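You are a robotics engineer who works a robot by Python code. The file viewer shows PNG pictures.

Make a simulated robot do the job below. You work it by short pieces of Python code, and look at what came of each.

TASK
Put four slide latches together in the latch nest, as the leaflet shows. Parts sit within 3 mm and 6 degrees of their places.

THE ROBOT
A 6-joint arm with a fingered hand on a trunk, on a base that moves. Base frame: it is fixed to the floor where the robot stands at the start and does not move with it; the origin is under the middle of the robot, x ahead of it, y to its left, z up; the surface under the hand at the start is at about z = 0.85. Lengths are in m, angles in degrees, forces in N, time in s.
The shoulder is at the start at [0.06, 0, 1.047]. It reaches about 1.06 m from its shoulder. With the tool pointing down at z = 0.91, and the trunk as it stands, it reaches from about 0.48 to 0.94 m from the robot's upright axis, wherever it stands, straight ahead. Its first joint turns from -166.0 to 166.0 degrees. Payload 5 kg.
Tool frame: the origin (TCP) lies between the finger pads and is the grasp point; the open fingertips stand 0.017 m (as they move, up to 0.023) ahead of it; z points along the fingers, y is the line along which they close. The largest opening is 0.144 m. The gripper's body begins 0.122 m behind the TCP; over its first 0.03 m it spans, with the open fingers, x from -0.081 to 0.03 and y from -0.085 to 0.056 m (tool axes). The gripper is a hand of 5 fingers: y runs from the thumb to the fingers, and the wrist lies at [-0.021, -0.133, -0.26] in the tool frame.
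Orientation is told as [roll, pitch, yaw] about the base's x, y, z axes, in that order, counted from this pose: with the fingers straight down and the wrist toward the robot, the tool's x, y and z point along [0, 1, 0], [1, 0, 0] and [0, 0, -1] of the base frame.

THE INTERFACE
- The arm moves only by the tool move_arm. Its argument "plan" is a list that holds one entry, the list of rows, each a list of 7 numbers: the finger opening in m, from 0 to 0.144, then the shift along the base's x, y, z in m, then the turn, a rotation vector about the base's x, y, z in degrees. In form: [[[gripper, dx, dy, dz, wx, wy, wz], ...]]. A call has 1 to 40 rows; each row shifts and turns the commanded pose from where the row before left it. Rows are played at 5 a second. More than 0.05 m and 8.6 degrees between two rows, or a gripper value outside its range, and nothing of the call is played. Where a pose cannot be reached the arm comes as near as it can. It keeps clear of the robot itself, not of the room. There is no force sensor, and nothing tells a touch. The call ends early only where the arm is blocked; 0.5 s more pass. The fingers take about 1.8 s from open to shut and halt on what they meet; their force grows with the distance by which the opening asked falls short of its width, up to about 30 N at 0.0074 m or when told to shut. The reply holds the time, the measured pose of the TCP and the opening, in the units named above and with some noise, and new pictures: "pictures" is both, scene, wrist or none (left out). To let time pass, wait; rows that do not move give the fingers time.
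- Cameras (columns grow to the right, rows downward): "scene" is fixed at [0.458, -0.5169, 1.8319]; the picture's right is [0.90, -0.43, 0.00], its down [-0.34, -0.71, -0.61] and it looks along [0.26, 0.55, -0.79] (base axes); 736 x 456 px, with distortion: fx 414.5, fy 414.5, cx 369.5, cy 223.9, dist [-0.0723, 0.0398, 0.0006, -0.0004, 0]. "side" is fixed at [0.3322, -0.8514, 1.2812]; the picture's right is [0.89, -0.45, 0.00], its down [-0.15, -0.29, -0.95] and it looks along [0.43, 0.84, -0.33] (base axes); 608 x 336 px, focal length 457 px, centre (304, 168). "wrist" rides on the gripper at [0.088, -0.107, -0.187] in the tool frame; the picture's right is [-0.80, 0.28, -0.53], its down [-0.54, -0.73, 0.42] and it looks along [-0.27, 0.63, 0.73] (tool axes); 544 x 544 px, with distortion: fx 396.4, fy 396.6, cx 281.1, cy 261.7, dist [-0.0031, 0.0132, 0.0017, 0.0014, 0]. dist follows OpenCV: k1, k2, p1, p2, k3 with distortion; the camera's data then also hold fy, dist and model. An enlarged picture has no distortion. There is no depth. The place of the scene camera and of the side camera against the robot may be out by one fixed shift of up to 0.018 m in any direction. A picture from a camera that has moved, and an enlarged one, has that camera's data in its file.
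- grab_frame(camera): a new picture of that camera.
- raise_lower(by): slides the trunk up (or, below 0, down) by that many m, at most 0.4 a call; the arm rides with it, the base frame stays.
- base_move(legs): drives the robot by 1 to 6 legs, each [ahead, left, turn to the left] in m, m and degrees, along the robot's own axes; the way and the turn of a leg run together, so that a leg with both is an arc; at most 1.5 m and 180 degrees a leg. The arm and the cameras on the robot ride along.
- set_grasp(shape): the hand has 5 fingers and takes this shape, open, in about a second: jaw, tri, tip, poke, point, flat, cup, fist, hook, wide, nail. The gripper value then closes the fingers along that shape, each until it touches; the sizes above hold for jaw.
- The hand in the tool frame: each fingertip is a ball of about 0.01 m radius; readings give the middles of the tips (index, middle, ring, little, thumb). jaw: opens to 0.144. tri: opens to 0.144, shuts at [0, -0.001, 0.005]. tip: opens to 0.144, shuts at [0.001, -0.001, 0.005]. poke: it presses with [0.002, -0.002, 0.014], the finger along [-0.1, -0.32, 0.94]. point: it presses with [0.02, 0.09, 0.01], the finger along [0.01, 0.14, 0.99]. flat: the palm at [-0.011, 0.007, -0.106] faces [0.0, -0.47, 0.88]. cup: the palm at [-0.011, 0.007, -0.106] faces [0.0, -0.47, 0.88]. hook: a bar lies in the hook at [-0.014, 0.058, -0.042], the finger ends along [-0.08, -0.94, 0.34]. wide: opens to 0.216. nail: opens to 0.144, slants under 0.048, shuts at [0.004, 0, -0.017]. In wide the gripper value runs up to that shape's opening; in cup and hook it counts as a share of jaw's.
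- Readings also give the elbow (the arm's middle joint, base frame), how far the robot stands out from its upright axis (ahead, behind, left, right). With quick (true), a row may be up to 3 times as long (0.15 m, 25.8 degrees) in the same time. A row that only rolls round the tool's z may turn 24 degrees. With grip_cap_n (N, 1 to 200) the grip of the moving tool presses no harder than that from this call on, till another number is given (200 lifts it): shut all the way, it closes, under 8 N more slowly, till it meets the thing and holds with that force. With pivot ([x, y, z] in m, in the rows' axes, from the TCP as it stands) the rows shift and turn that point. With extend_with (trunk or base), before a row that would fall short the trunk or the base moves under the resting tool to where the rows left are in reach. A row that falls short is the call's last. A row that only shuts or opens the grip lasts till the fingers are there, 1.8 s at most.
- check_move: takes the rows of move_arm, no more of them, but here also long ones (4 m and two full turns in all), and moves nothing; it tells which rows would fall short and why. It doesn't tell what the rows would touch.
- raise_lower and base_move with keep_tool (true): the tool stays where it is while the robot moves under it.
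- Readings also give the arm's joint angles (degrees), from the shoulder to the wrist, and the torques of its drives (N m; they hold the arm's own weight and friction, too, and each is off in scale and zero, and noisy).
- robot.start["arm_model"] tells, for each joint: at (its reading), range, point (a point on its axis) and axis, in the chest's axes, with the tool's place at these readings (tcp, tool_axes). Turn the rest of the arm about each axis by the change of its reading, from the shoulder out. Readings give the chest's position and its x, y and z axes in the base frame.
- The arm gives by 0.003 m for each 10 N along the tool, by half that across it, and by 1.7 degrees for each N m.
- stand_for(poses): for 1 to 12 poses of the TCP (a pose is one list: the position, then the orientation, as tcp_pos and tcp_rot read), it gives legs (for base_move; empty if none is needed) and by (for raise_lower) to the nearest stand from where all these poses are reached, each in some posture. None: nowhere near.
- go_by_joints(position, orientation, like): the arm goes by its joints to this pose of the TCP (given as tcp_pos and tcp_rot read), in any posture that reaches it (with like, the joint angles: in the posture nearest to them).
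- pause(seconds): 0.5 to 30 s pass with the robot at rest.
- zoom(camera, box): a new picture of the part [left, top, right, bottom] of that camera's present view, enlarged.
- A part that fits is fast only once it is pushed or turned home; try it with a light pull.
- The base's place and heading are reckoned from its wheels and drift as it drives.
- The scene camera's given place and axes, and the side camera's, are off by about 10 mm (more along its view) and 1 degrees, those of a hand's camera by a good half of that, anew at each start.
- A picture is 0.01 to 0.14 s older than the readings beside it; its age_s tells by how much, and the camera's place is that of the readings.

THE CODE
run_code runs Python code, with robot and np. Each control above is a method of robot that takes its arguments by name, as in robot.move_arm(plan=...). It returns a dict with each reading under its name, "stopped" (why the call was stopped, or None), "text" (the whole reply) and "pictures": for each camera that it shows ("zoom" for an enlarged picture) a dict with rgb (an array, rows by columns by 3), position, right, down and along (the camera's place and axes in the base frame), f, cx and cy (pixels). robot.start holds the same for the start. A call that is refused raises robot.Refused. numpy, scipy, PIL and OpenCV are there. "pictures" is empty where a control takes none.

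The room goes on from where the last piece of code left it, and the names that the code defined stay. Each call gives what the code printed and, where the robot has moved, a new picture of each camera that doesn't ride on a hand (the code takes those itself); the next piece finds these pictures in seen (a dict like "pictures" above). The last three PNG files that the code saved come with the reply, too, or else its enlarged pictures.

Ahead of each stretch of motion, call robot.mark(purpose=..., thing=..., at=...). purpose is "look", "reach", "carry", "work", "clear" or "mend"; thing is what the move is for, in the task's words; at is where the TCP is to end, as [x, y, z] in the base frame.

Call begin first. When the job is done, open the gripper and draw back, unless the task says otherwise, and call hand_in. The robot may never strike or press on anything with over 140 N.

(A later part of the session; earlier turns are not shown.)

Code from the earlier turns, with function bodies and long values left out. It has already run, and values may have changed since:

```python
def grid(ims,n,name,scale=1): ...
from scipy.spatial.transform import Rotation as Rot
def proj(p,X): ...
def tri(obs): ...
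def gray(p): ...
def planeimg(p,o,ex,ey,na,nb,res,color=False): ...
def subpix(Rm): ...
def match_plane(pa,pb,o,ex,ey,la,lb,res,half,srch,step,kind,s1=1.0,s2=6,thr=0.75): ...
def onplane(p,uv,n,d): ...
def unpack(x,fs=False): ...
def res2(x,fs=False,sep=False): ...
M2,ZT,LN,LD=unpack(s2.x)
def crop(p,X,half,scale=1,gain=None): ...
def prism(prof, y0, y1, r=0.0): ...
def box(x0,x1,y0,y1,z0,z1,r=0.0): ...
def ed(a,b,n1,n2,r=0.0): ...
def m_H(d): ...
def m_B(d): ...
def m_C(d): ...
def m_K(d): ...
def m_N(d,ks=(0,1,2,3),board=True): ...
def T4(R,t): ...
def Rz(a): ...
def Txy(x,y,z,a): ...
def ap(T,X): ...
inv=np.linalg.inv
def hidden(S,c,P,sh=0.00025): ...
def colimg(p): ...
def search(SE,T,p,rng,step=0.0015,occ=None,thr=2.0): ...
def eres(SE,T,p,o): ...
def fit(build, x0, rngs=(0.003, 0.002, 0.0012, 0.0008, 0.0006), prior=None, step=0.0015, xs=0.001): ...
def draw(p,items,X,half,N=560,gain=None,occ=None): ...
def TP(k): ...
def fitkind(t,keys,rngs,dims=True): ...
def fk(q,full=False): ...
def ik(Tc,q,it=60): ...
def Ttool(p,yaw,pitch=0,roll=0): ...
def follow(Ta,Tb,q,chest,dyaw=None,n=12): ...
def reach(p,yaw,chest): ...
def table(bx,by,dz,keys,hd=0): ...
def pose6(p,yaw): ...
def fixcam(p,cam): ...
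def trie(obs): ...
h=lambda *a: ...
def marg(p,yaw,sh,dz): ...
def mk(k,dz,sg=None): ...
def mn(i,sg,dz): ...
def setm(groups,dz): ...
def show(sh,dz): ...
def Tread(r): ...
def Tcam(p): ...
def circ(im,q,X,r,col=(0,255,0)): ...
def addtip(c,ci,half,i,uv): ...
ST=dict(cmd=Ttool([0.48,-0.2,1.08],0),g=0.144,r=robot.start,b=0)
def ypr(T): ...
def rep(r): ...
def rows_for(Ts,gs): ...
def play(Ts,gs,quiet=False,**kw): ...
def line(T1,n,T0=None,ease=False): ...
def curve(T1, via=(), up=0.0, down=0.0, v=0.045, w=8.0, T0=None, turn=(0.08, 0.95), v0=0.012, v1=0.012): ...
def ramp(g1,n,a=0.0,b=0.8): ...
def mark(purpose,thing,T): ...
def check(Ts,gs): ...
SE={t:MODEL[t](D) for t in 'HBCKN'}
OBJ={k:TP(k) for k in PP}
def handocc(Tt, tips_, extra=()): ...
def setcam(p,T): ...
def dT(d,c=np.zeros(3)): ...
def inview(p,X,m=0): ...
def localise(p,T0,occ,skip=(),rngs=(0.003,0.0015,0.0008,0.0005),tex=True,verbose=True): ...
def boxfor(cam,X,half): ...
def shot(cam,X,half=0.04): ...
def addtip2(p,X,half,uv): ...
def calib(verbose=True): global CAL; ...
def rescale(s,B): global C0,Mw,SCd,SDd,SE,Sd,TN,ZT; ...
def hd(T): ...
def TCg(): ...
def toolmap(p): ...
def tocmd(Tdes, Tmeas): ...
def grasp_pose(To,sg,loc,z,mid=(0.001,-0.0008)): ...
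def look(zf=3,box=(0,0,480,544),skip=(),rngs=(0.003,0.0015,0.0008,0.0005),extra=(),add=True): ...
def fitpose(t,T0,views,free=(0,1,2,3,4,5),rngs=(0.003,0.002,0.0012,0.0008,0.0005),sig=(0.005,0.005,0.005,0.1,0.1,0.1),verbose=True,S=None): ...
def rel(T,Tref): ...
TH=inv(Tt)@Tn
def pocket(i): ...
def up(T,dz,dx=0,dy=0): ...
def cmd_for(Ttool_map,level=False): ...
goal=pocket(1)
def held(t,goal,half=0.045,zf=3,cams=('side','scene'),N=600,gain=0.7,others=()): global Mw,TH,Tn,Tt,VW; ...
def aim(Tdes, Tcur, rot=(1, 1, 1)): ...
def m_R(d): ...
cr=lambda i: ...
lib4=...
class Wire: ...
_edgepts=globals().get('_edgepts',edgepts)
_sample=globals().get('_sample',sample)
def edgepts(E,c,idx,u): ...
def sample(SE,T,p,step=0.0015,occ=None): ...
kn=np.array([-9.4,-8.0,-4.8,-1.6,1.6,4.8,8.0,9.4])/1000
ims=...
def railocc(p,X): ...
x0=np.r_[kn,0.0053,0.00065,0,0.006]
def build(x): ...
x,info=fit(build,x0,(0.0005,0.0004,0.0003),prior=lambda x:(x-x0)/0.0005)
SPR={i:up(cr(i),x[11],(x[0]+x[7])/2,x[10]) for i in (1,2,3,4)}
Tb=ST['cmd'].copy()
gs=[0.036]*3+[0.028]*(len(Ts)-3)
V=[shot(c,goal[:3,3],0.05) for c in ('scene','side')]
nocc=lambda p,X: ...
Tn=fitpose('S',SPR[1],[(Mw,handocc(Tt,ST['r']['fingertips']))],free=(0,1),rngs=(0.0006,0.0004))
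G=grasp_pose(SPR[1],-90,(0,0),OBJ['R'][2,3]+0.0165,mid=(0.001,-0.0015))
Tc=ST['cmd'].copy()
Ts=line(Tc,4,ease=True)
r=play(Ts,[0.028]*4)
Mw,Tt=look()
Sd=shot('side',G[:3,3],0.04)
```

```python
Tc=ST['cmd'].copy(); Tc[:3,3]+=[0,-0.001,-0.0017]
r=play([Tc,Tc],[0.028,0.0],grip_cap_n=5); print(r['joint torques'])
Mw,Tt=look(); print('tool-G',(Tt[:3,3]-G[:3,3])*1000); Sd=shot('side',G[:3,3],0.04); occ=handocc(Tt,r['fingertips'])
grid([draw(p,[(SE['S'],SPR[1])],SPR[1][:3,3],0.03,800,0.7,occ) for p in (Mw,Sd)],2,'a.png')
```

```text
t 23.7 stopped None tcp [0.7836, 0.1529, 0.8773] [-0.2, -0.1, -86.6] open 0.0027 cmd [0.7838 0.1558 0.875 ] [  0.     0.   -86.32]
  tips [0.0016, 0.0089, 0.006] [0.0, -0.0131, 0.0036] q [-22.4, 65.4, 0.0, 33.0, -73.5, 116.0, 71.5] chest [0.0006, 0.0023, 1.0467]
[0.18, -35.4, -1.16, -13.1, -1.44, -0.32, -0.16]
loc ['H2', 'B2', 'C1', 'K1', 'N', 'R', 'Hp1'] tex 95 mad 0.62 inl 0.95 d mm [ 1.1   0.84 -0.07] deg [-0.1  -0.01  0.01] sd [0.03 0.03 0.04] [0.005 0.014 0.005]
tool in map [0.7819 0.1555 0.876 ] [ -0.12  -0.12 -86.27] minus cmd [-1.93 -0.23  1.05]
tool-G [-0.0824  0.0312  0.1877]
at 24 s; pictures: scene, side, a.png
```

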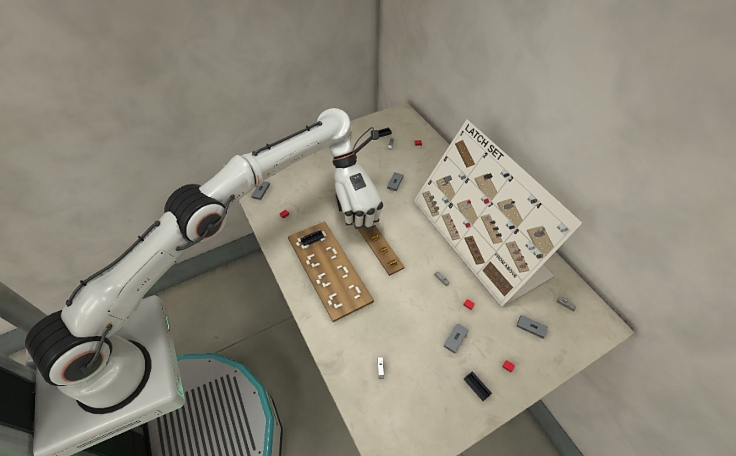

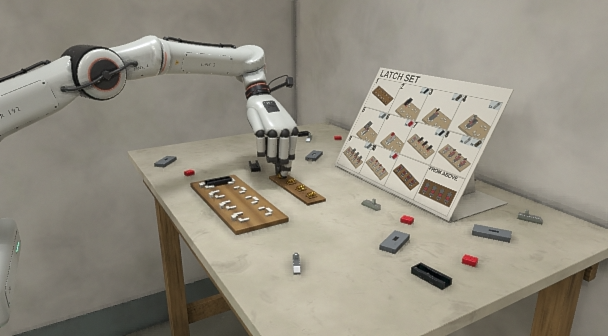

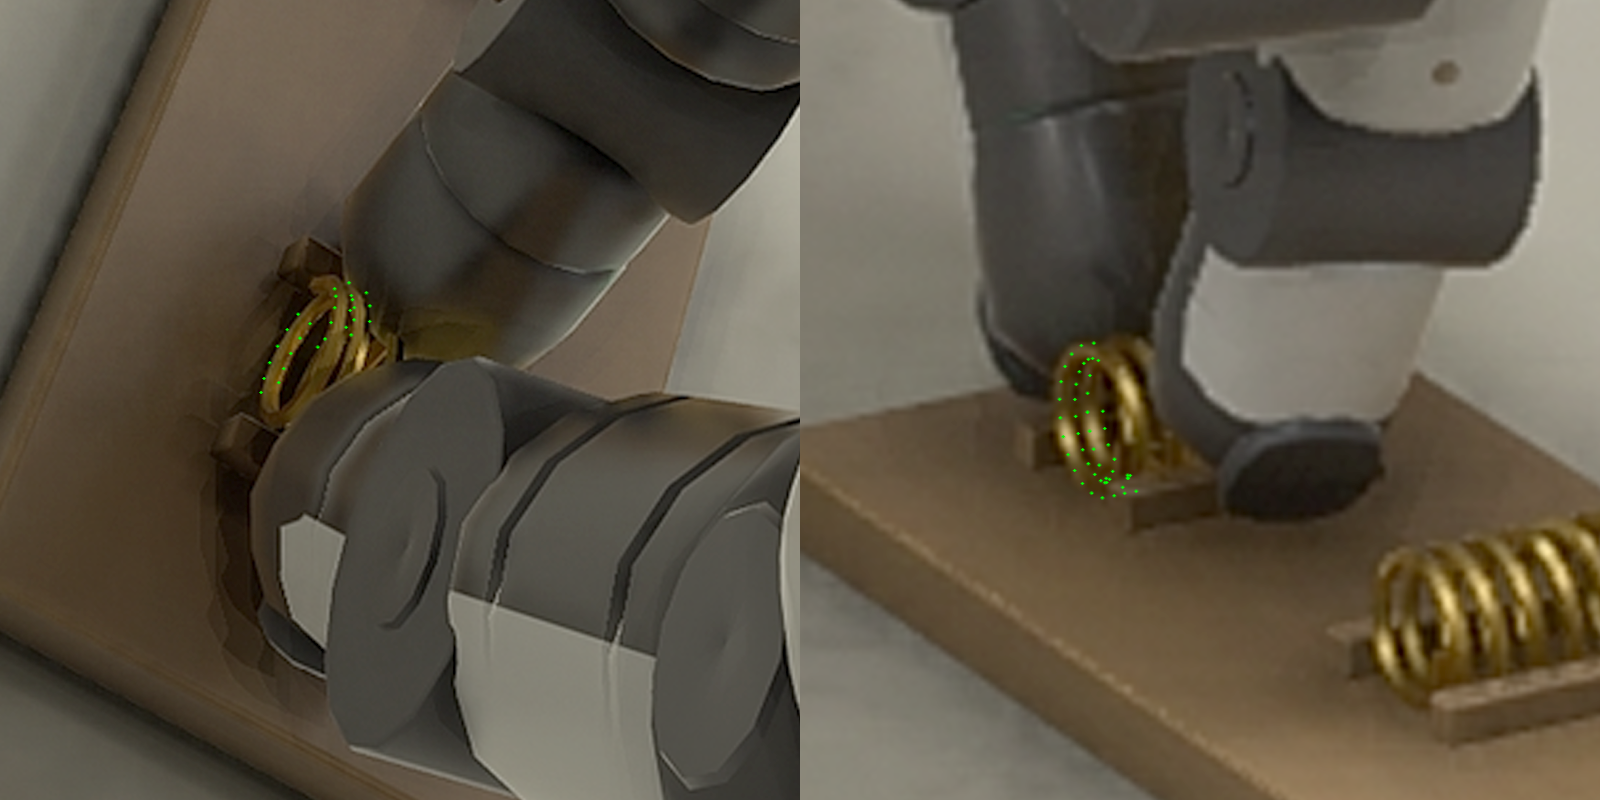

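```python
Tc=ST['cmd'].copy(); Tc[2,3]+=0.012
mark('carry','spring',cmd_for(up(pocket(1),0.03,0.018)))
r=play(line(Tc,3),[0.0]*3); print(r['joint torques'])
Mw,Tt=look(); Sd=shot('side',G[:3,3],0.04); occ=handocc(Tt,r['fingertips'])
grid([crop(p,SPR[1][:3,3]+[0,0,0.008],0.03,800,0.7) for p in (Mw,Sd)],2,'a.png')
```

```text
t 24.7 stopped None tcp [0.7834, 0.1547, 0.8857] [-0.3, 0.0, -86.5] open 0.0017 cmd [0.7838 0.1558 0.887 ] [  0.     0.   -86.32]
  tips [0.0022, 0.0063, 0.0053] [0.0007, -0.0111, 0.0034] q [-22.4, 65.3, 0.0, 31.8, -74.4, 117.5, 69.8] chest [0.0008, 0.0023, 1.0467]
[0.75, -37.27, -1.07, -14.43, -2.22, -0.49, -0.09]
loc ['H2', 'B2', 'C1', 'K1', 'N', 'R', 'Hp1'] tex 125 mad 0.67 inl 0.93 d mm [0.45 0.52 0.5 ] deg [-0.06  0.03  0.04] sd [0.03 0.03 0.04] [0.005 0.013 0.005]
tool in map [0.7821 0.1558 0.8857] [ -0.21  -0.02 -86.23] minus cmd [-1.75  0.07 -1.26]
at 25 s; pictures: scene, side, a.png
```

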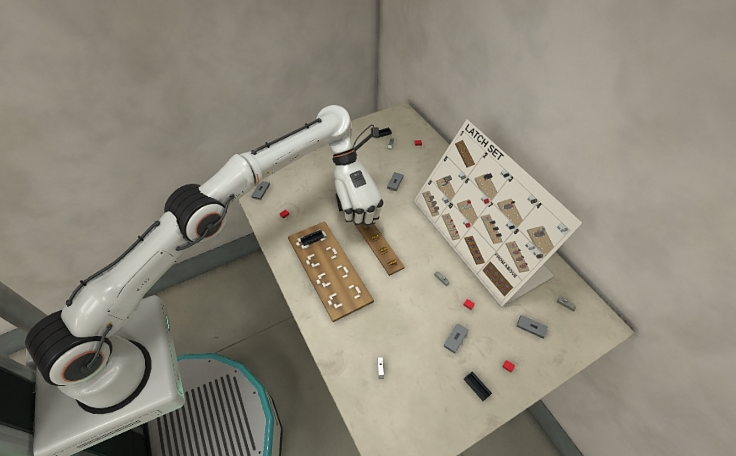

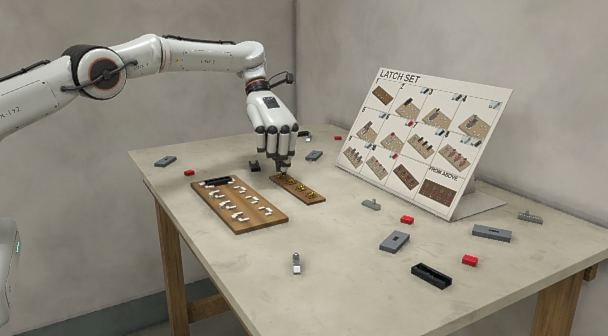

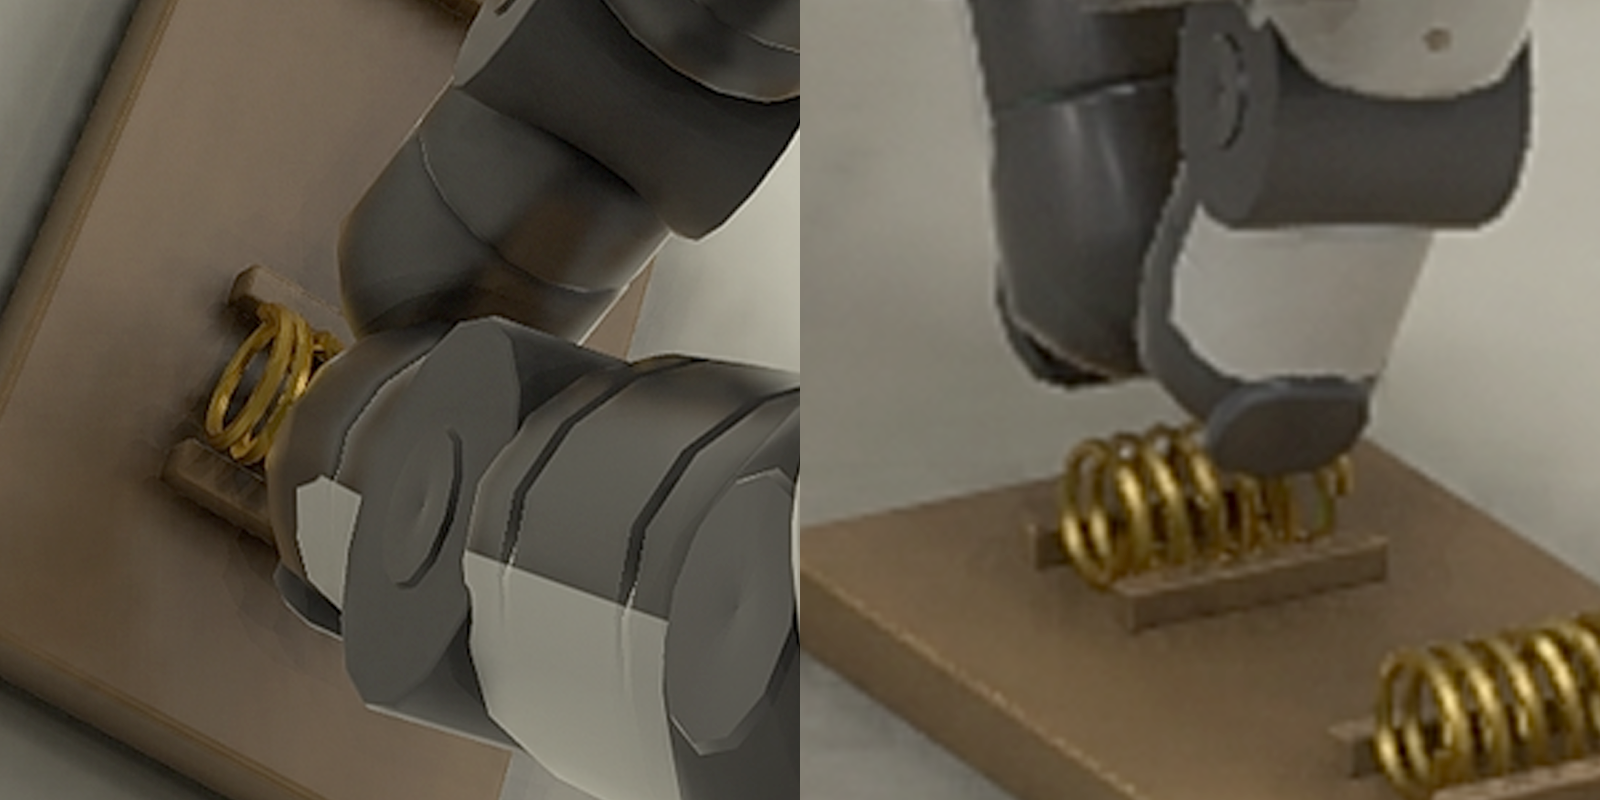

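```python
Tc=ST['cmd'].copy(); Tc[2,3]+=0.022
mark('mend','spring',Tc)
r=play(line(Tc,2),[0.0]*2,quiet=True)
r=robot.set_grasp(shape='nail'); rep(r)
r=play([Tc],[0.028]); print(r['text'])
Mw,Tt=look(); X=ap(Tt,[0,0,-0.01]); Sd=shot('side',X,0.06); Sc=shot('scene',X,0.06)
grid([crop(p,X,0.055,800,0.7) for p in (Mw,Sd)],2,'a.png')
```

```text
t 26.4 stopped None tcp [0.7824, 0.1552, 0.9076] [-0.3, -0.1, -86.5] open 0.1361 cmd [0.7838 0.1558 0.909 ] [  0.     0.   -86.32]
  tips [-0.0003, 0.0772, 0.0053] [0.0, -0.0801, 0.0036] q [-22.4, 64.8, 0.0, 29.6, -76.4, 120.8, 66.4] chest [0.0008, 0.0023, 1.0467]
t 29.2 stopped None tcp [0.7824, 0.1555, 0.9077] [-0.3, -0.1, -86.5] open 0.0287 cmd [0.7838 0.1558 0.909 ] [  0.     0.   -86.32]
  tips [0.0027, 0.023, -0.0157] [0.0026, -0.0259, -0.0183] q [-22.4, 64.9, 0.0, 29.4, -76.5, 121.0, 66.3] chest [0.0008, 0.0023, 1.0467]
time_s: 29.2
tcp_pos: [0.7824, 0.1555, 0.9077]
tcp_rot: [-0.3, -0.1, -86.5]
opening: 0.0287
shape: nail
fingertips: [[0.0027, 0.023, -0.0157], [-0.0114, -0.0056, -0.0685], [-0.0345, -0.0104, -0.0787], [-0.0521, -0.0119, -0.0887], [0.0026, -0.0259, -0.0183]]
joint angles: [-22.4, 64.9, 0.0, 29.4, -76.5, 121.0, 66.3]
joint torques: [0.5, -37.57, -1.19, -13.98, -2.14, -0.67, -0.07]
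elbow: [0.3743, 0.1281, 1.1591]
joints allow a turn about the tool's z of: [0.0, -90.0]
trunk travel left (down, up): [-0.456, 0.134]
robot x, y, heading: [-0.0026, -0.0005, 0.1]
stands out: [0.88, 0.319, 0.349, 0.319]
chest position: [0.0008, 0.0023, 1.0467]
chest axes: [[1.0, 0.0, -0.0018], [0.0, 1.0, -0.0012], [0.0018, 0.0012, 1.0]]
loc ['H2', 'B2', 'C1', 'K1', 'K2', 'N', 'R', 'Hp1'] tex 104 mad 0.57 inl 0.95 d mm [ 0.49  0.45 -0.21] deg [-0.06 -0.08  0.07] sd [0.03 0.03 0.04] [0.005 0.013 0.004]
tool in map [0.7815 0.156  0.9075] [ -0.22  -0.07 -86.23] minus cmd [-2.33  0.25 -1.45]
at 29 s; pictures: scene, side, a.png
```

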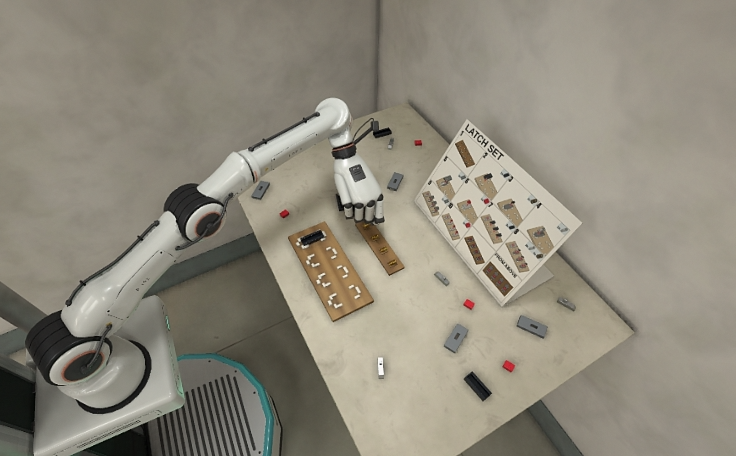

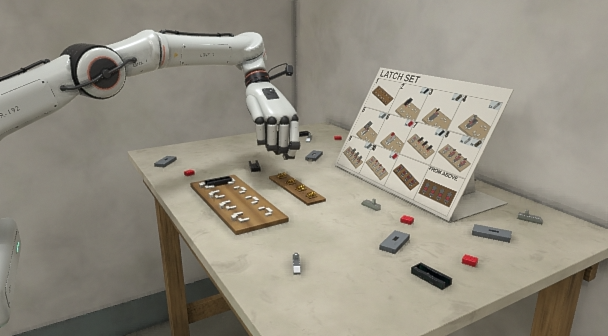

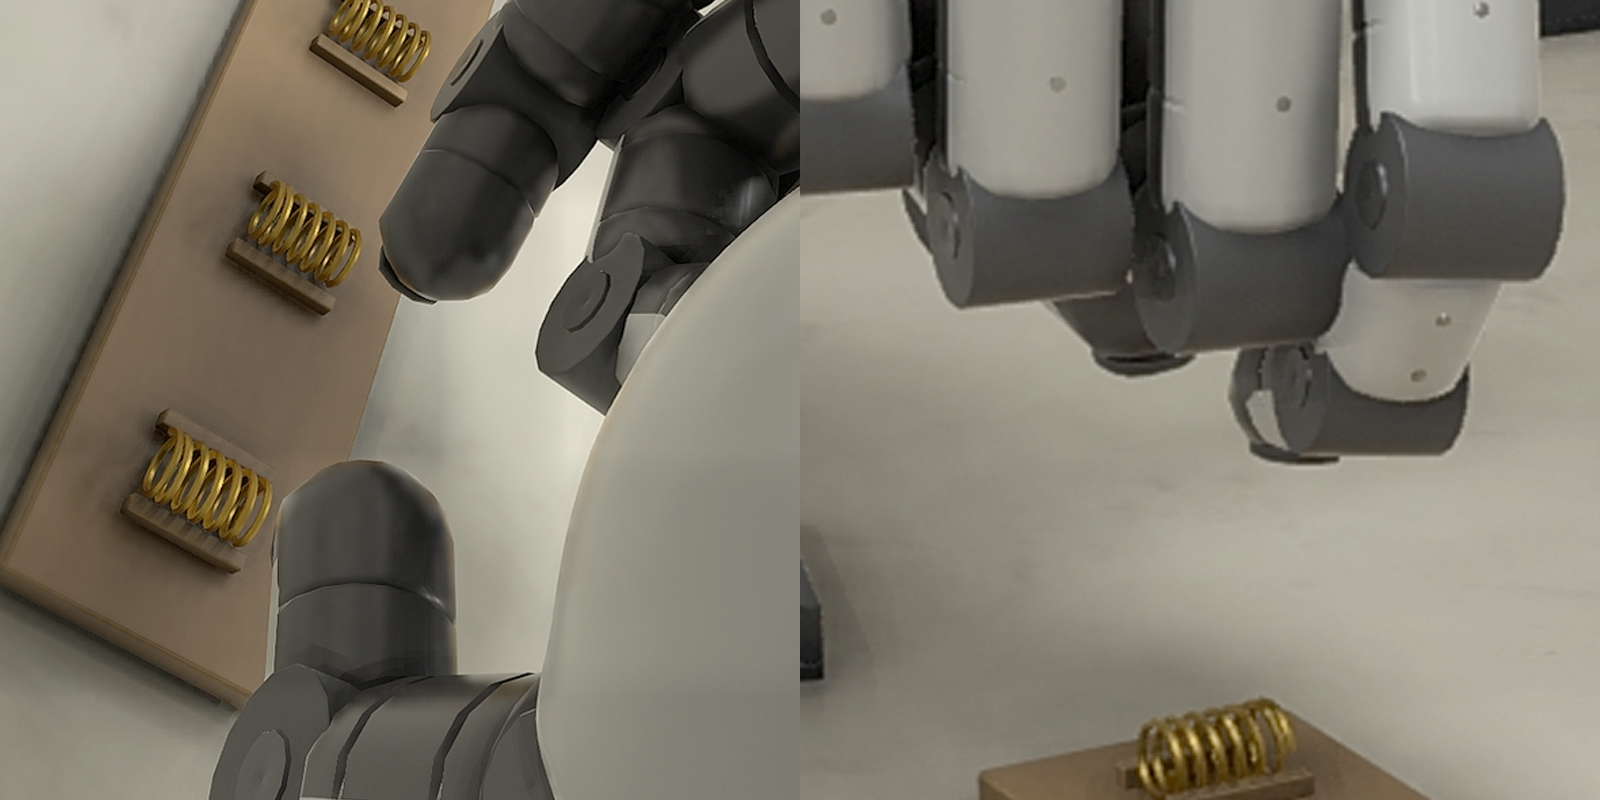

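```python
Xi=ap(Tt,[0.0027,0.023,-0.0157]); Xt=ap(Tt,[0.0026,-0.0259,-0.0183]); ims=[]; QQ={}
for nm,X in (('i',Xi),('t',Xt)):
    for c,p in (('w',Mw),('sd',Sd),('sc',Sc)):
        q=QQ[nm,c]=crop(p,X,0.02,600,0.55); im=q['rgb'].copy(); circ(im,q,X,0.01); ims.append(im)
grid(ims,3,'a.png')
```

```text
at 29 s; pictures: a.png
```

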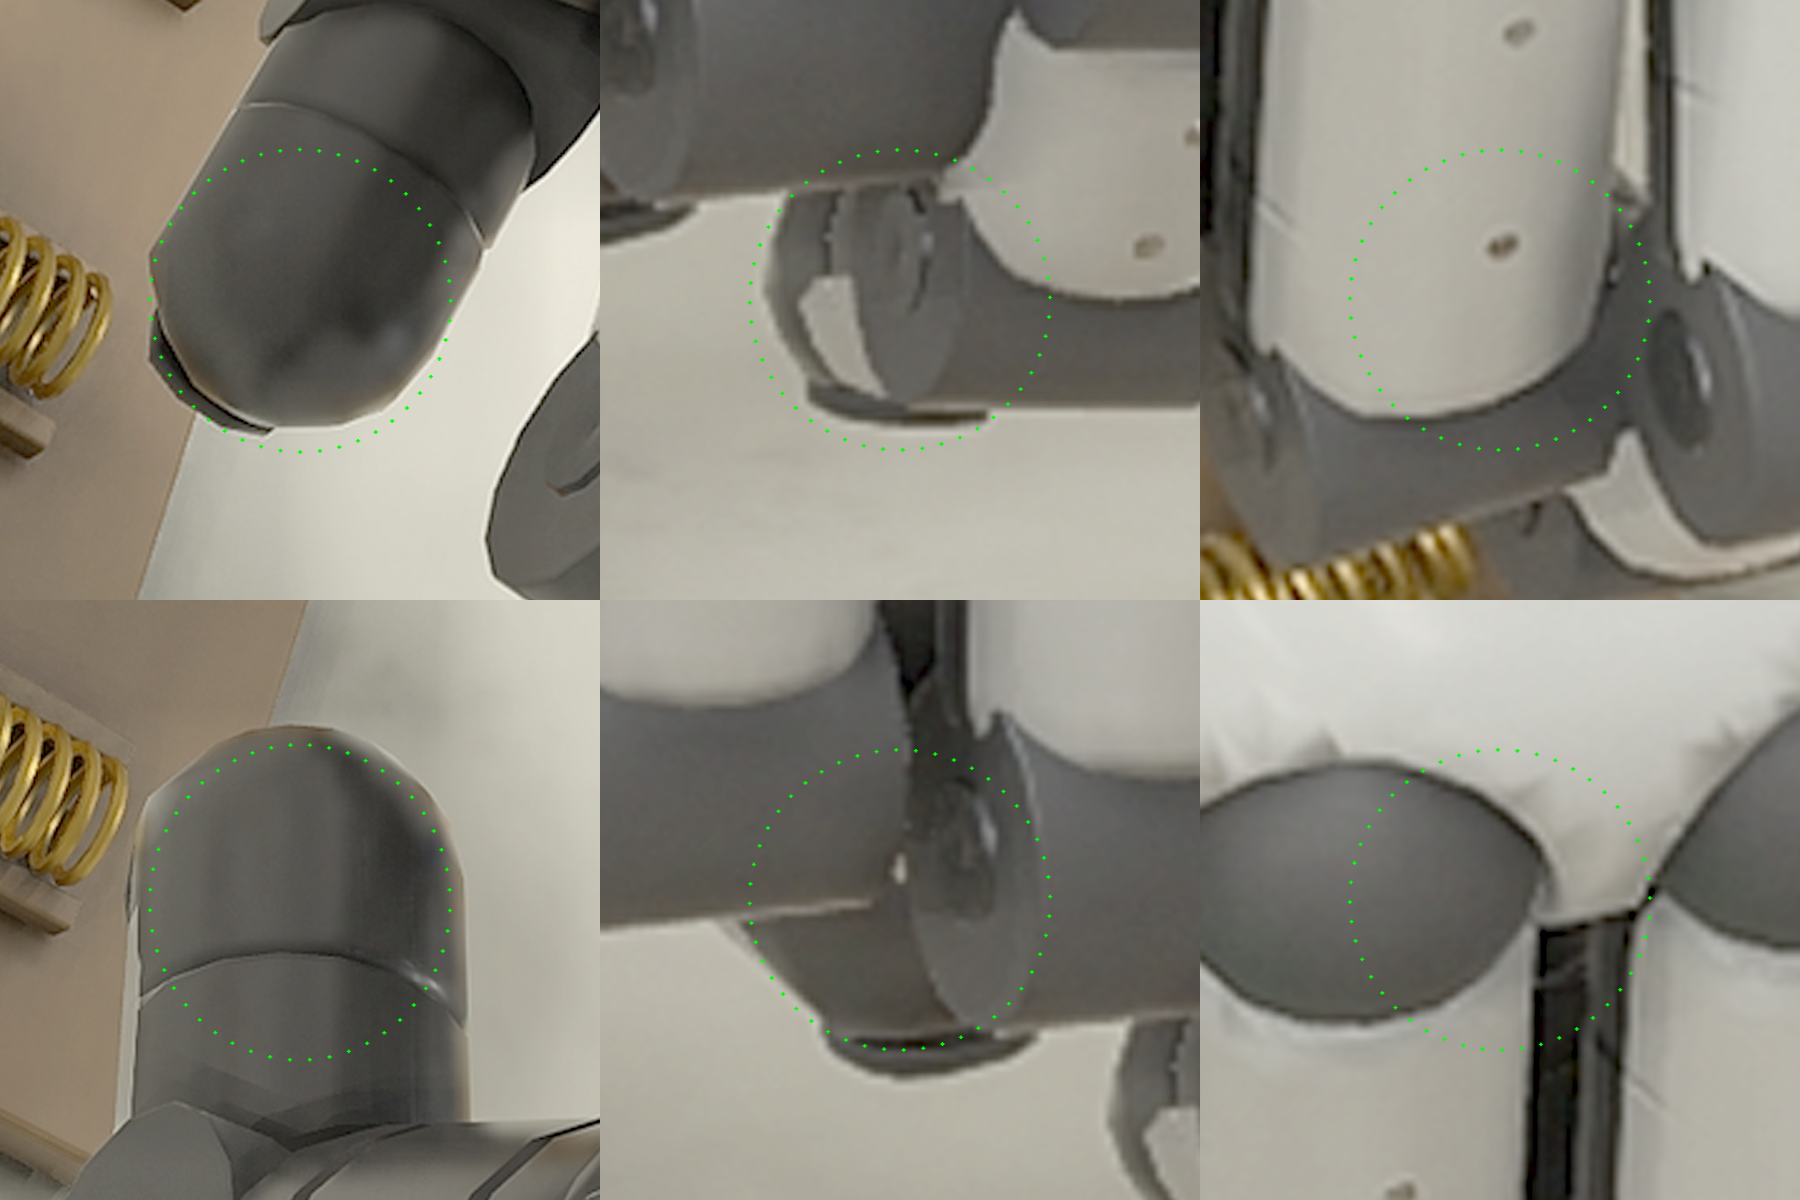

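```python
Ti=inv(Tt)
def ontool(q,uv,ax,val): n=Tt[:3,ax]; return ap(Ti,onplane(q,[uv],n,n@Tt[:3,3]+val))[0]*1000
for xv in (0.002,0.003,0.004):
    print(xv,'index nail front',ontool(QQ['i','w'],(200,405),0,xv),'thumb nail front',ontool(QQ['t','sd'],(335,474),0,xv),'index nail rear',ontool(QQ['i','sd'],(320,424),0,xv))
print('index ball',trie([(QQ['i','w'],np.array((295,285))),(QQ['i','sd'],np.array((303,275)))]))
print(ap(Ti,tri([(QQ['i','w'],np.array((295,285))),(QQ['i','sd'],np.array((303,275)))]))*1000)
for yv in (-0.019,-0.021,-0.023): print(ontool(QQ['t','sd'],(335,474),1,yv))
```

```text
0.002 index nail front [ 2.     19.1891 -4.4549] thumb nail front [  2.     -20.1107  -7.8195] index nail rear [ 2.     26.8939 -8.2228]
0.003 index nail front [ 3.     17.7989 -6.5419] thumb nail front [  3.     -22.0868  -7.1103] index nail rear [ 3.     25.0097 -7.5144]
0.004 index nail front [ 4.     16.4086 -8.629 ] thumb nail front [  4.     -24.0629  -6.4011] index nail rear [ 4.     23.1255 -6.806 ]
index ball (array([0.7867, 0.1338, 0.9247]), [array([4.1, 5.5]), array([6.7, 0.5])])
[  3.6926  22.5664 -17.1356]
[  1.4379 -19.      -8.2181]
[  2.45   -21.      -7.5004]
[  3.4621 -23.      -6.7826]
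at 29 s; pictures: none, as the robot has not moved
```

```python
Tn=fitpose('S',SPR[1],[(Mw,handocc(Tt,ST['r']['fingertips']))],free=(0,1,3),rngs=(0.0008,0.0006,0.0004),sig=(0.002,0.002,0.002,0.6,0.1,0.1)); print(rel(Tn,SPR[1]))
G=grasp_pose(SPR[1],-90,(0,0),OBJ['R'][2,3]-0.0022,mid=(0.0033,-0.001))
Tc=ST['cmd'].copy(); Tc[:3,3]+=G[:3,3]-Tt[:3,3]+[-0.0003,0,-0.0003]
mark('mend','spring',Tc)
Ts=curve(Tc,down=0.03,v1=0.005); r=play(Ts,[0.017]*len(Ts)); print(r['joint torques'])
Mw,Tt=look(); print('tool-G',(Tt[:3,3]-G[:3,3])*1000); Sd=shot('side',G[:3,3],0.04); occ=handocc(Tt,r['fingertips'])
grid([crop(p,SPR[1][:3,3],0.03,800,0.7) for p in (Mw,Sd)],2,'a.png')
```

```text
fit S 271 1.07 0.87 sd [0.04 0.29 1.56]
[0.22 0.58 0.03 6.23 0.   0.  ]
t 30.3 stopped None tcp [0.7813, 0.1537, 0.8562] [-0.3, -0.1, -86.5] open 0.0191 cmd [0.7817 0.1556 0.8583] [  0.     0.   -86.32]
  tips [0.0044, 0.0189, -0.0157] [0.0031, -0.0211, -0.0188] q [-22.5, 65.2, 0.0, 36.0, -71.6, 112.7, 74.8] chest [0.0008, 0.0024, 1.0467]
[0.84, -36.9, -1.18, -14.82, -2.19, -0.38, -0.12]
loc ['H2', 'B1', 'B2', 'C1', 'K1', 'N', 'R', 'Hp1'] tex 98 mad 0.64 inl 0.94 d mm [1.3  0.54 0.13] deg [-0.01 -0.04  0.21] sd [0.02 0.05 0.05] [0.006 0.014 0.005]
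tool in map [0.7802 0.1565 0.8573] [ -0.22  -0.09 -86.22] minus cmd [-1.51  0.85 -1.01]
tool-G [0.5201 0.5931 0.1416]
at 30 s; pictures: scene, side, a.png
```

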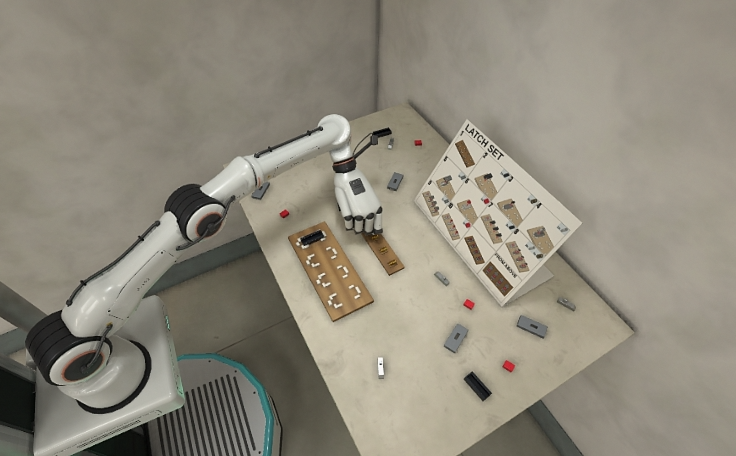

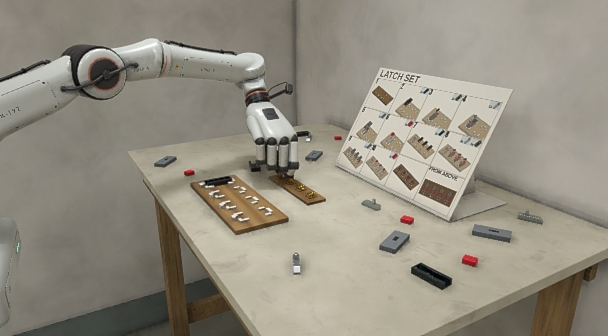

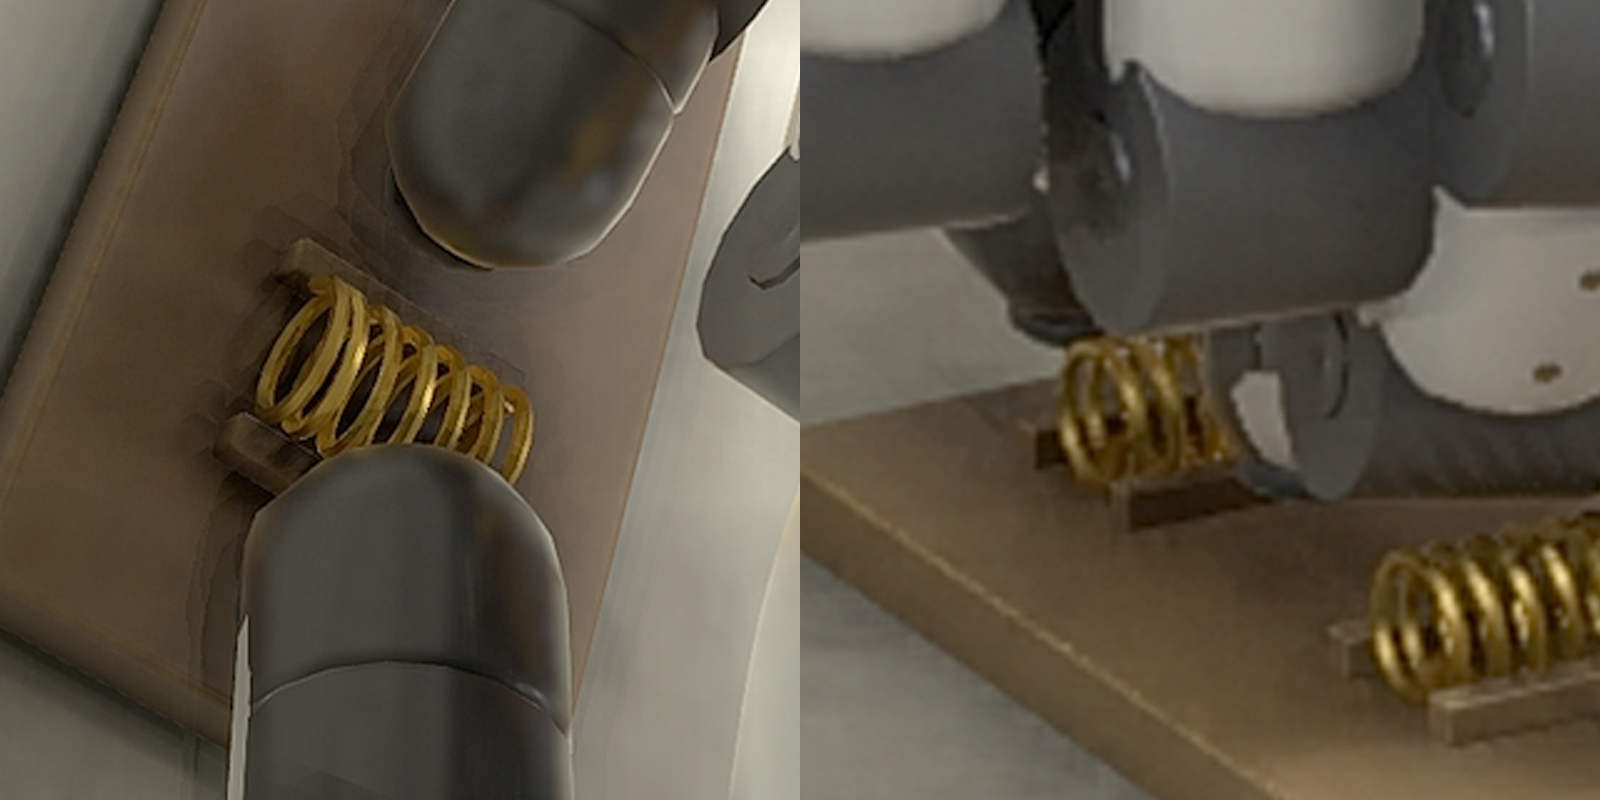

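```python
piv=ap(Tt,[0.0035,-0.001,-0.0065]); Rl=Rot.from_rotvec(np.radians(-3)*SPR[1][:3,0]).as_matrix()
Tdes=T4(Rl@Tt[:3,:3],piv+Rl@(Tt[:3,3]-piv)+[-0.0004,-0.0003,-0.0007]); Tc=tocmd(Tdes,Tt)
r=play(line(Tc,2)+[Tc],[0.017,0.017,0.0],grip_cap_n=5); print(r['joint torques'])
Mw,Tt=look(); Sd=shot('side',G[:3,3],0.04)
ims=[crop(p,SPR[1][:3,3],0.03,700,0.7) for p in (Mw,Sd)]
Tc=ST['cmd'].copy(); Tc[2,3]+=0.012
mark('carry','spring',cmd_for(up(pocket(1),0.01,0.015)))
r=play(line(Tc,2),[0.0]*2); print(r['joint torques'])
Mw,Tt=look(); Sd=shot('side',G[:3,3],0.04)
grid(ims+[crop(p,SPR[1][:3,3]+[0,0,0.008],0.03,700,0.7) for p in (Mw,Sd)],2,'a.png')
```

```text
t 32.6 stopped None tcp [0.7812, 0.1533, 0.8561] [0.0, -2.8, -86.7] open 0.0055 cmd [0.7813 0.155  0.8576] [  0.    -3.   -86.32]
  tips [0.0043, 0.0118, -0.0167] [0.0021, -0.0148, -0.0178] q [-23.4, 66.6, 0.0, 34.4, -75.3, 114.9, 74.4] chest [0.0008, 0.0024, 1.0467]
[0.52, -37.63, -1.21, -14.16, -2.25, -0.44, -0.07]
loc ['H2', 'B2', 'C1', 'K1', 'N', 'R', 'Hp1'] tex 74 mad 0.59 inl 0.94 d mm [-0.89  0.35  0.14] deg [-0.01  0.03  0.01] sd [0.03 0.06 0.05] [0.006 0.014 0.005]
tool in map [0.7795 0.1556 0.8569] [  0.1   -2.92 -86.28] minus cmd [-1.86  0.64 -0.7 ]
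t 33.5 stopped None tcp [0.7806, 0.1527, 0.8695] [0.0, -2.8, -86.7] open 0.0055 cmd [0.7813 0.155  0.8696] [  0.    -3.   -86.32]
  tips [0.0043, 0.0118, -0.0167] [0.0021, -0.0148, -0.0178] q [-23.4, 66.1, 0.0, 33.6, -76.2, 116.4, 72.8] chest [0.0008, 0.0024, 1.0467]
[0.7, -37.14, -1.15, -14.3, -2.3, -0.4, -0.1]
loc ['H2', 'B2', 'C1', 'K1', 'K2', 'N', 'R', 'Hp1'] tex 97 mad 0.61 inl 0.93 d mm [ 0.31  0.5  -0.54] deg [0.08 0.05 0.08] sd [0.02 0.04 0.04] [0.005 0.013 0.005]
tool in map [0.7795 0.1555 0.869 ] [  0.11  -2.89 -86.26] minus cmd [-1.79  0.57 -0.67]
at 34 s; pictures: scene, side, a.png
```

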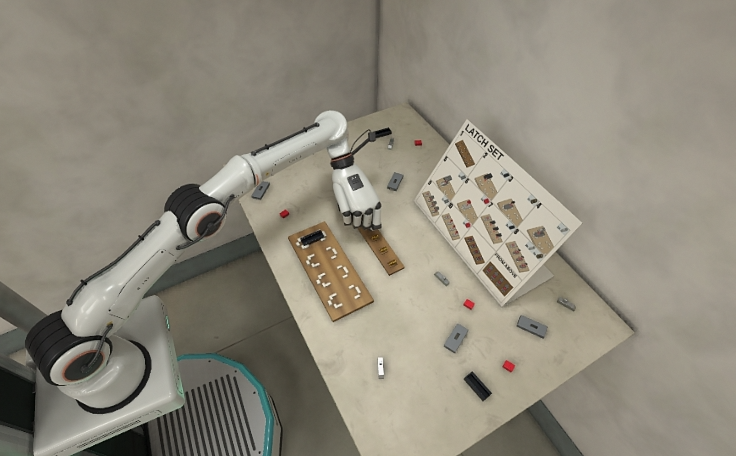

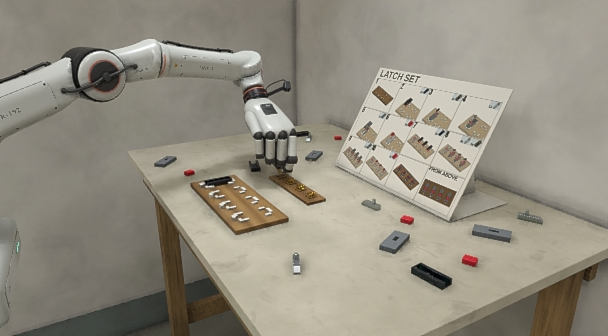

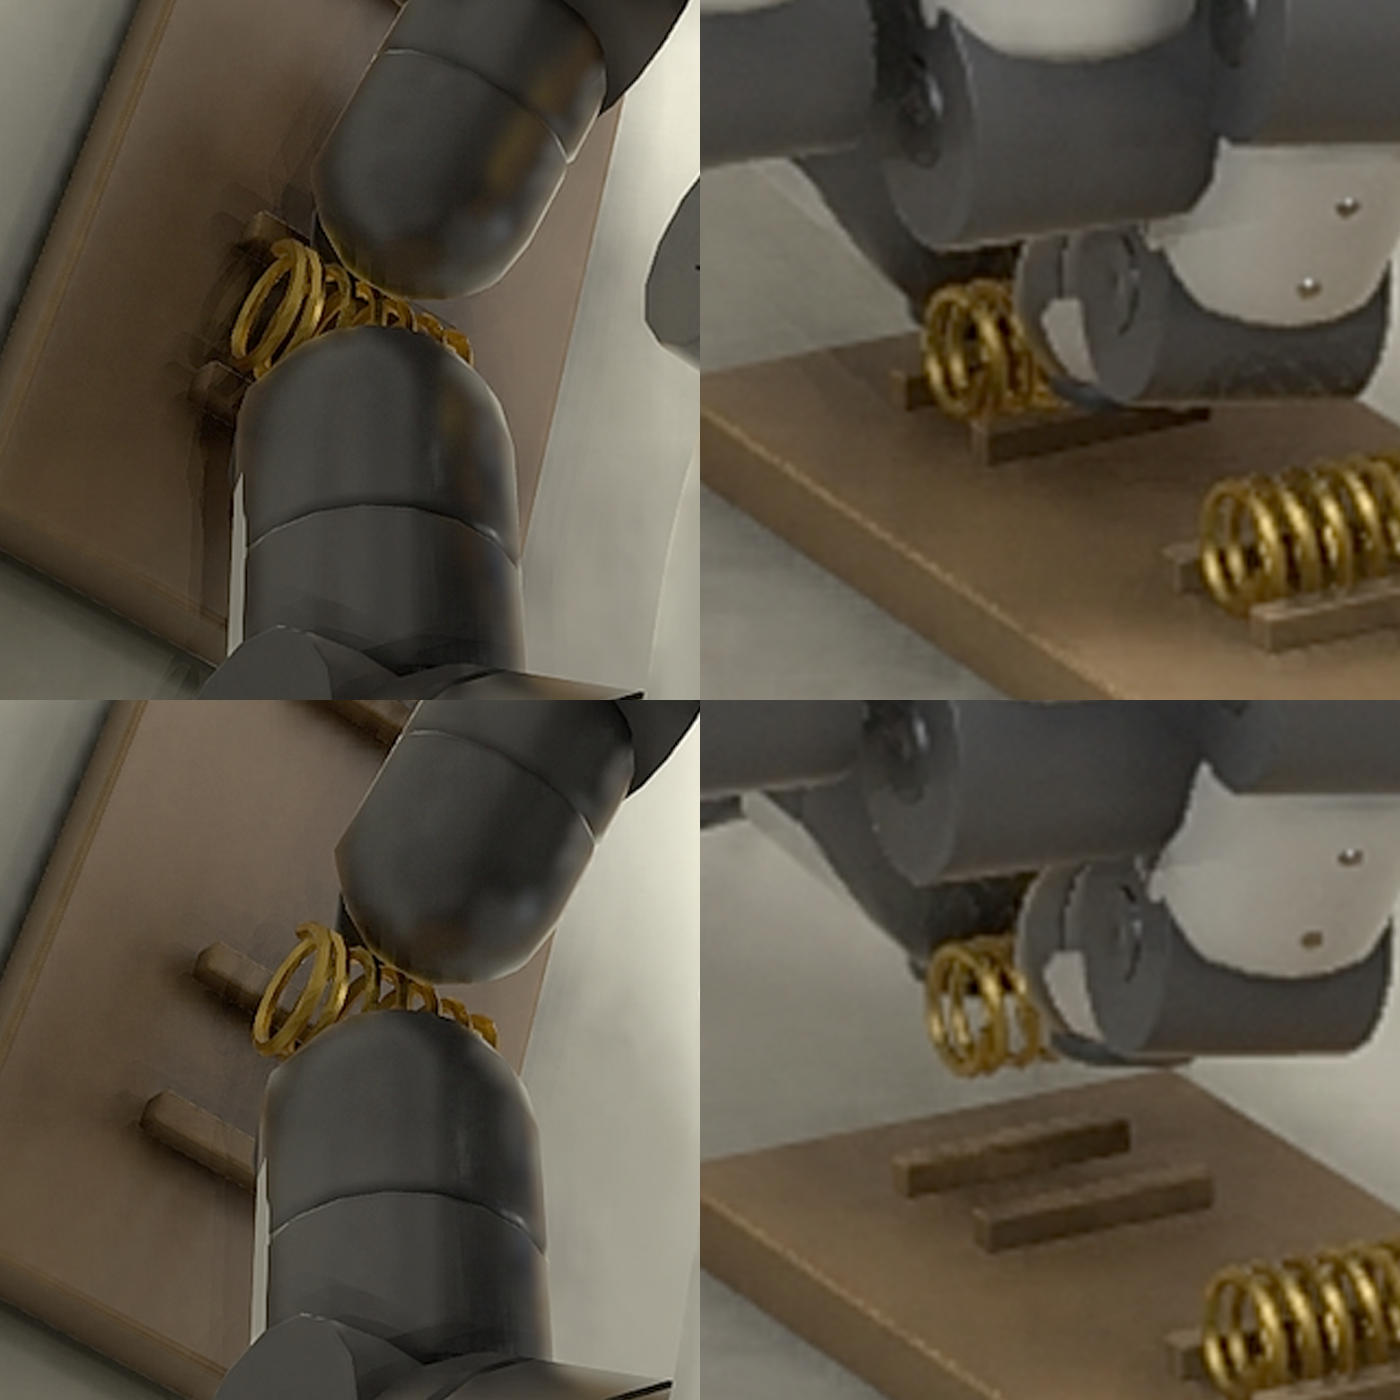

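```python
def handocc(Tt,tips_,extra=()):
    i,t,m=np.array(tips_[0]),np.array(tips_[4]),np.array(tips_[1]); A=np.array
    if i[2]<-0.005:   # nail shape
        d=i+[0.001,0.018,-0.008]; pp=i+[0.003,0.035,-0.026]; ip=t+[0.003,-0.024,-0.009]
        caps=[(i,d,0.0102),(d,pp,0.012),(pp,A([0.012,0.035,-0.105]),0.014),(t,ip,0.011),(ip,A([0.008,-0.055,-0.07]),0.0145),(A([0.008,-0.055,-0.07]),A([0.01,-0.05,-0.12]),0.016)]
    else:
        d=i+[0.001,0.014,-0.016]; pp=i*[1,0,1]+[0.003,0.55*i[1]+0.03,-0.042]; ip=t+[0.002,-0.011,-0.024]
        caps=[(i,d,0.0104),(d,pp,0.012),(pp,A([0.012,0.035,-0.105]),0.014),(t,ip,0.0115),(ip,A([0.008,-0.05,-0.075]),0.0145),(A([0.008,-0.05,-0.075]),A([0.01,-0.05,-0.12]),0.016)]
    caps+=[(A([0.002,-0.052,-0.12]),A([-0.01,-0.06,-0.16]),0.027),(A([-0.013,0.004,-0.05]),A([-0.013,0.036,-0.04]),0.0135),(A([-0.013,0.036,-0.04]),A([-0.06,0.03,-0.055]),0.014),(A([-0.013,0.036,-0.04]),A([-0.013,0.035,-0.1]),0.014),(A([-0.03,0.02,-0.1]),A([-0.025,-0.1,-0.22]),0.048)]
    caps=[(ap(Tt,a),ap(Tt,b),r) for a,b,r in caps]
    Cc=np.concatenate([a+np.outer(np.linspace(0,1,7),b-a) for a,b,r in caps]); Rr=np.repeat([c[2] for c in caps],7)
    def occ(p,X):
        c=p['position']; d=X-c; L=np.linalg.norm(d,axis=1); d=d/L[:,None]; v=Cc-c; tt=d@v.T; d2=(v*v).sum(1)-tt*tt
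        out=((d2<Rr**2)&(tt-np.sqrt(np.maximum(Rr**2-d2,0))<L[:,None])&(tt>0)).any(1)
        for S,T in extra: Ti=inv(T); out|=hidden(S,ap(Ti,c),ap(Ti,X),-0.0001)
        return out
    return occ
def fitS(T0,views,free=(0,1,2,3,4,5),span=0.001,nphi=1):
    best=None; rs=np.random.RandomState(0)
    for k in range(10):
        d=np.zeros(6) if k==0 else rs.randn(6)*[span*0.6,span*0.6,span*0.6,0.15,0.03,0.03]*[i in free for i in range(6)]
        T1=T0@dT(d)
        for p,_ in views: colimg(p)
        def TT(x):
            d=np.zeros(6); d[list(free)]=x; d[3:]*=40; return T1@dT(d)
        sg=(np.array([0.002,0.002,0.002,0.3,0.08,0.08])*[1,1,1,1/40,1/40,1/40])[list(free)]
        x,info=fit(lambda x:[(SE['S'],TT(x),p,o) for p,o in views],np.zeros(len(free)),(0.0006,0.0004,0.0003),prior=lambda x:x/sg)
        T=TT(x); sc=0;n=0
        for p,o in views:
            ob=search(SE['S'],T,p,0.0003,occ=o); idx,_=sample(SE['S'],T,p,occ=o); n+=len(idx)
            if ob is not None and len(ob['idx']): sc+=(ob['w']**2*np.exp(-0.5*(eres(SE['S'],T,p,ob)/ob['w'])**2)).sum()
        sc/=max(n,1)
        if best is None or sc>best[0]: best=(sc,T,info,n)
    print('fit S score %.2f n %d'%(best[0],best[3]),best[2]['mad']); return best[1]
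occ=handocc(Tt,r['fingertips'])
Tn=fitS(up(SPR[1],0.012),[(Mw,occ),(Sd,occ)]); print(rel(Tn,SPR[1])); TH=inv(Tt)@Tn; print(TH[:3,3])
grid([draw(p,[(SE['S'],Tn)],Tn[:3,3],0.022,700,0.7,occ) for p in (Mw,Sd)],2,'a.png')
```

```text
fit S score 0.48 n 246 0.88
[ 0.28  0.43 12.78 -5.68  2.47  0.73]
[ 0.0038 -0.0013 -0.0091]
at 34 s; pictures: a.png
```

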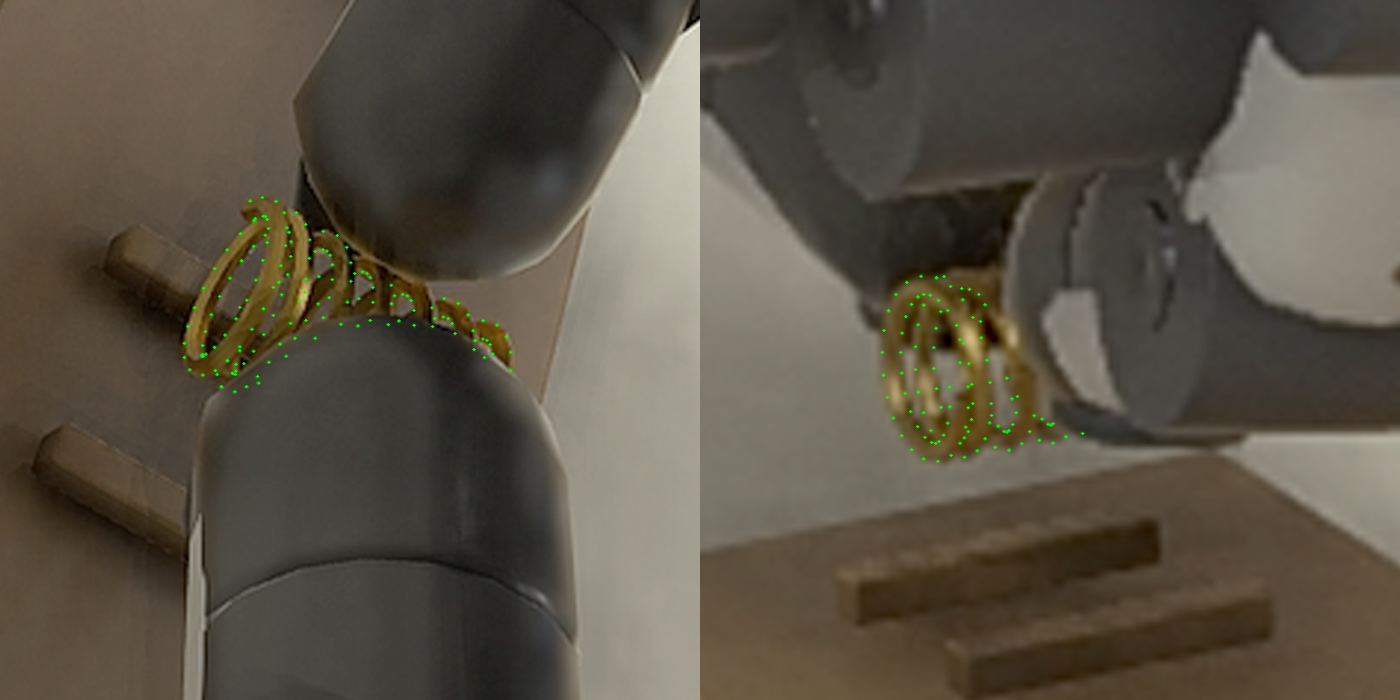

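```python
Hp=Txy(*OBJ['Hp1'][:2,3],OBJ['N'][2,3]+0.0001,hd(OBJ['Hp1'])); OBJ['Hp1']=Hp
goal=up(Hp,0.0086,0.0180)
Tc=ST['cmd'].copy(); Tc[:3,3]+=up(goal,0.0125)[:3,3]-Tn[:3,3]+[0,0,-0.0006]
mark('carry','spring',up(Tc,0.007))
Ts=curve(Tc,up=0.03,down=0.02,v0=0.008,v1=0.005,v=0.035); print(len(Ts))
if check(Ts,[0]*len(Ts)): r=play(Ts,[0]*len(Ts))
def heldS(goal,half=0.03,hk='Hp1'):
    global Mw,Tt,TH,Tn,VW
    Mw,Tt=look(); X=(Tt@TH)[:3,3]; occ=handocc(Tt,ST['r']['fingertips'],[(SE['H'][0],OBJ[hk])]); VW=[Mw,shot('side',X,0.04)]
    Tn=fitS(Tt@TH,[(p,occ) for p in VW],span=0.0005); print('moved in hand',rel(Tn,Tt@TH)); TH=inv(Tt)@Tn; print('vs goal',rel(Tn,goal))
    grid([draw(p,[(SE['S'],Tn),(SE['H'],OBJ[hk])],X,half,800,0.7,occ) for p in VW],2,'a.png')
heldS(goal)
```

```text
7
t 35.4 stopped None tcp [0.6346, 0.1746, 0.875] [-0.2, -2.9, -86.4] open 0.0055 cmd [0.6367 0.1753 0.8756] [  0.    -3.   -86.32]
  tips [0.0043, 0.0118, -0.0167] [0.0021, -0.0148, -0.0178] q [-30.3, 39.1, 0.0, 80.2, -66.0, 99.7, 97.7] chest [0.0017, 0.0017, 1.0451]
loc ['B1', 'N', 'R', 'Hp1'] tex 37 mad 0.74 inl 0.91 d mm [-0.73  0.81 -0.29] deg [ 0.11  0.11 -0.03] sd [0.02 0.03 0.04] [0.009 0.011 0.006]
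tool in map [0.6339 0.1753 0.8759] [ -0.15  -2.96 -86.13] minus cmd [-2.82 -0.06  0.3 ]
fit S score 0.52 n 239 0.93
moved in hand [ 0.07 -0.11 -0.25  4.99  0.02  0.03]
vs goal [-0.96 -0.67 12.62 -0.76  2.75  0.97]
at 35 s; pictures: scene, side, a.png
```

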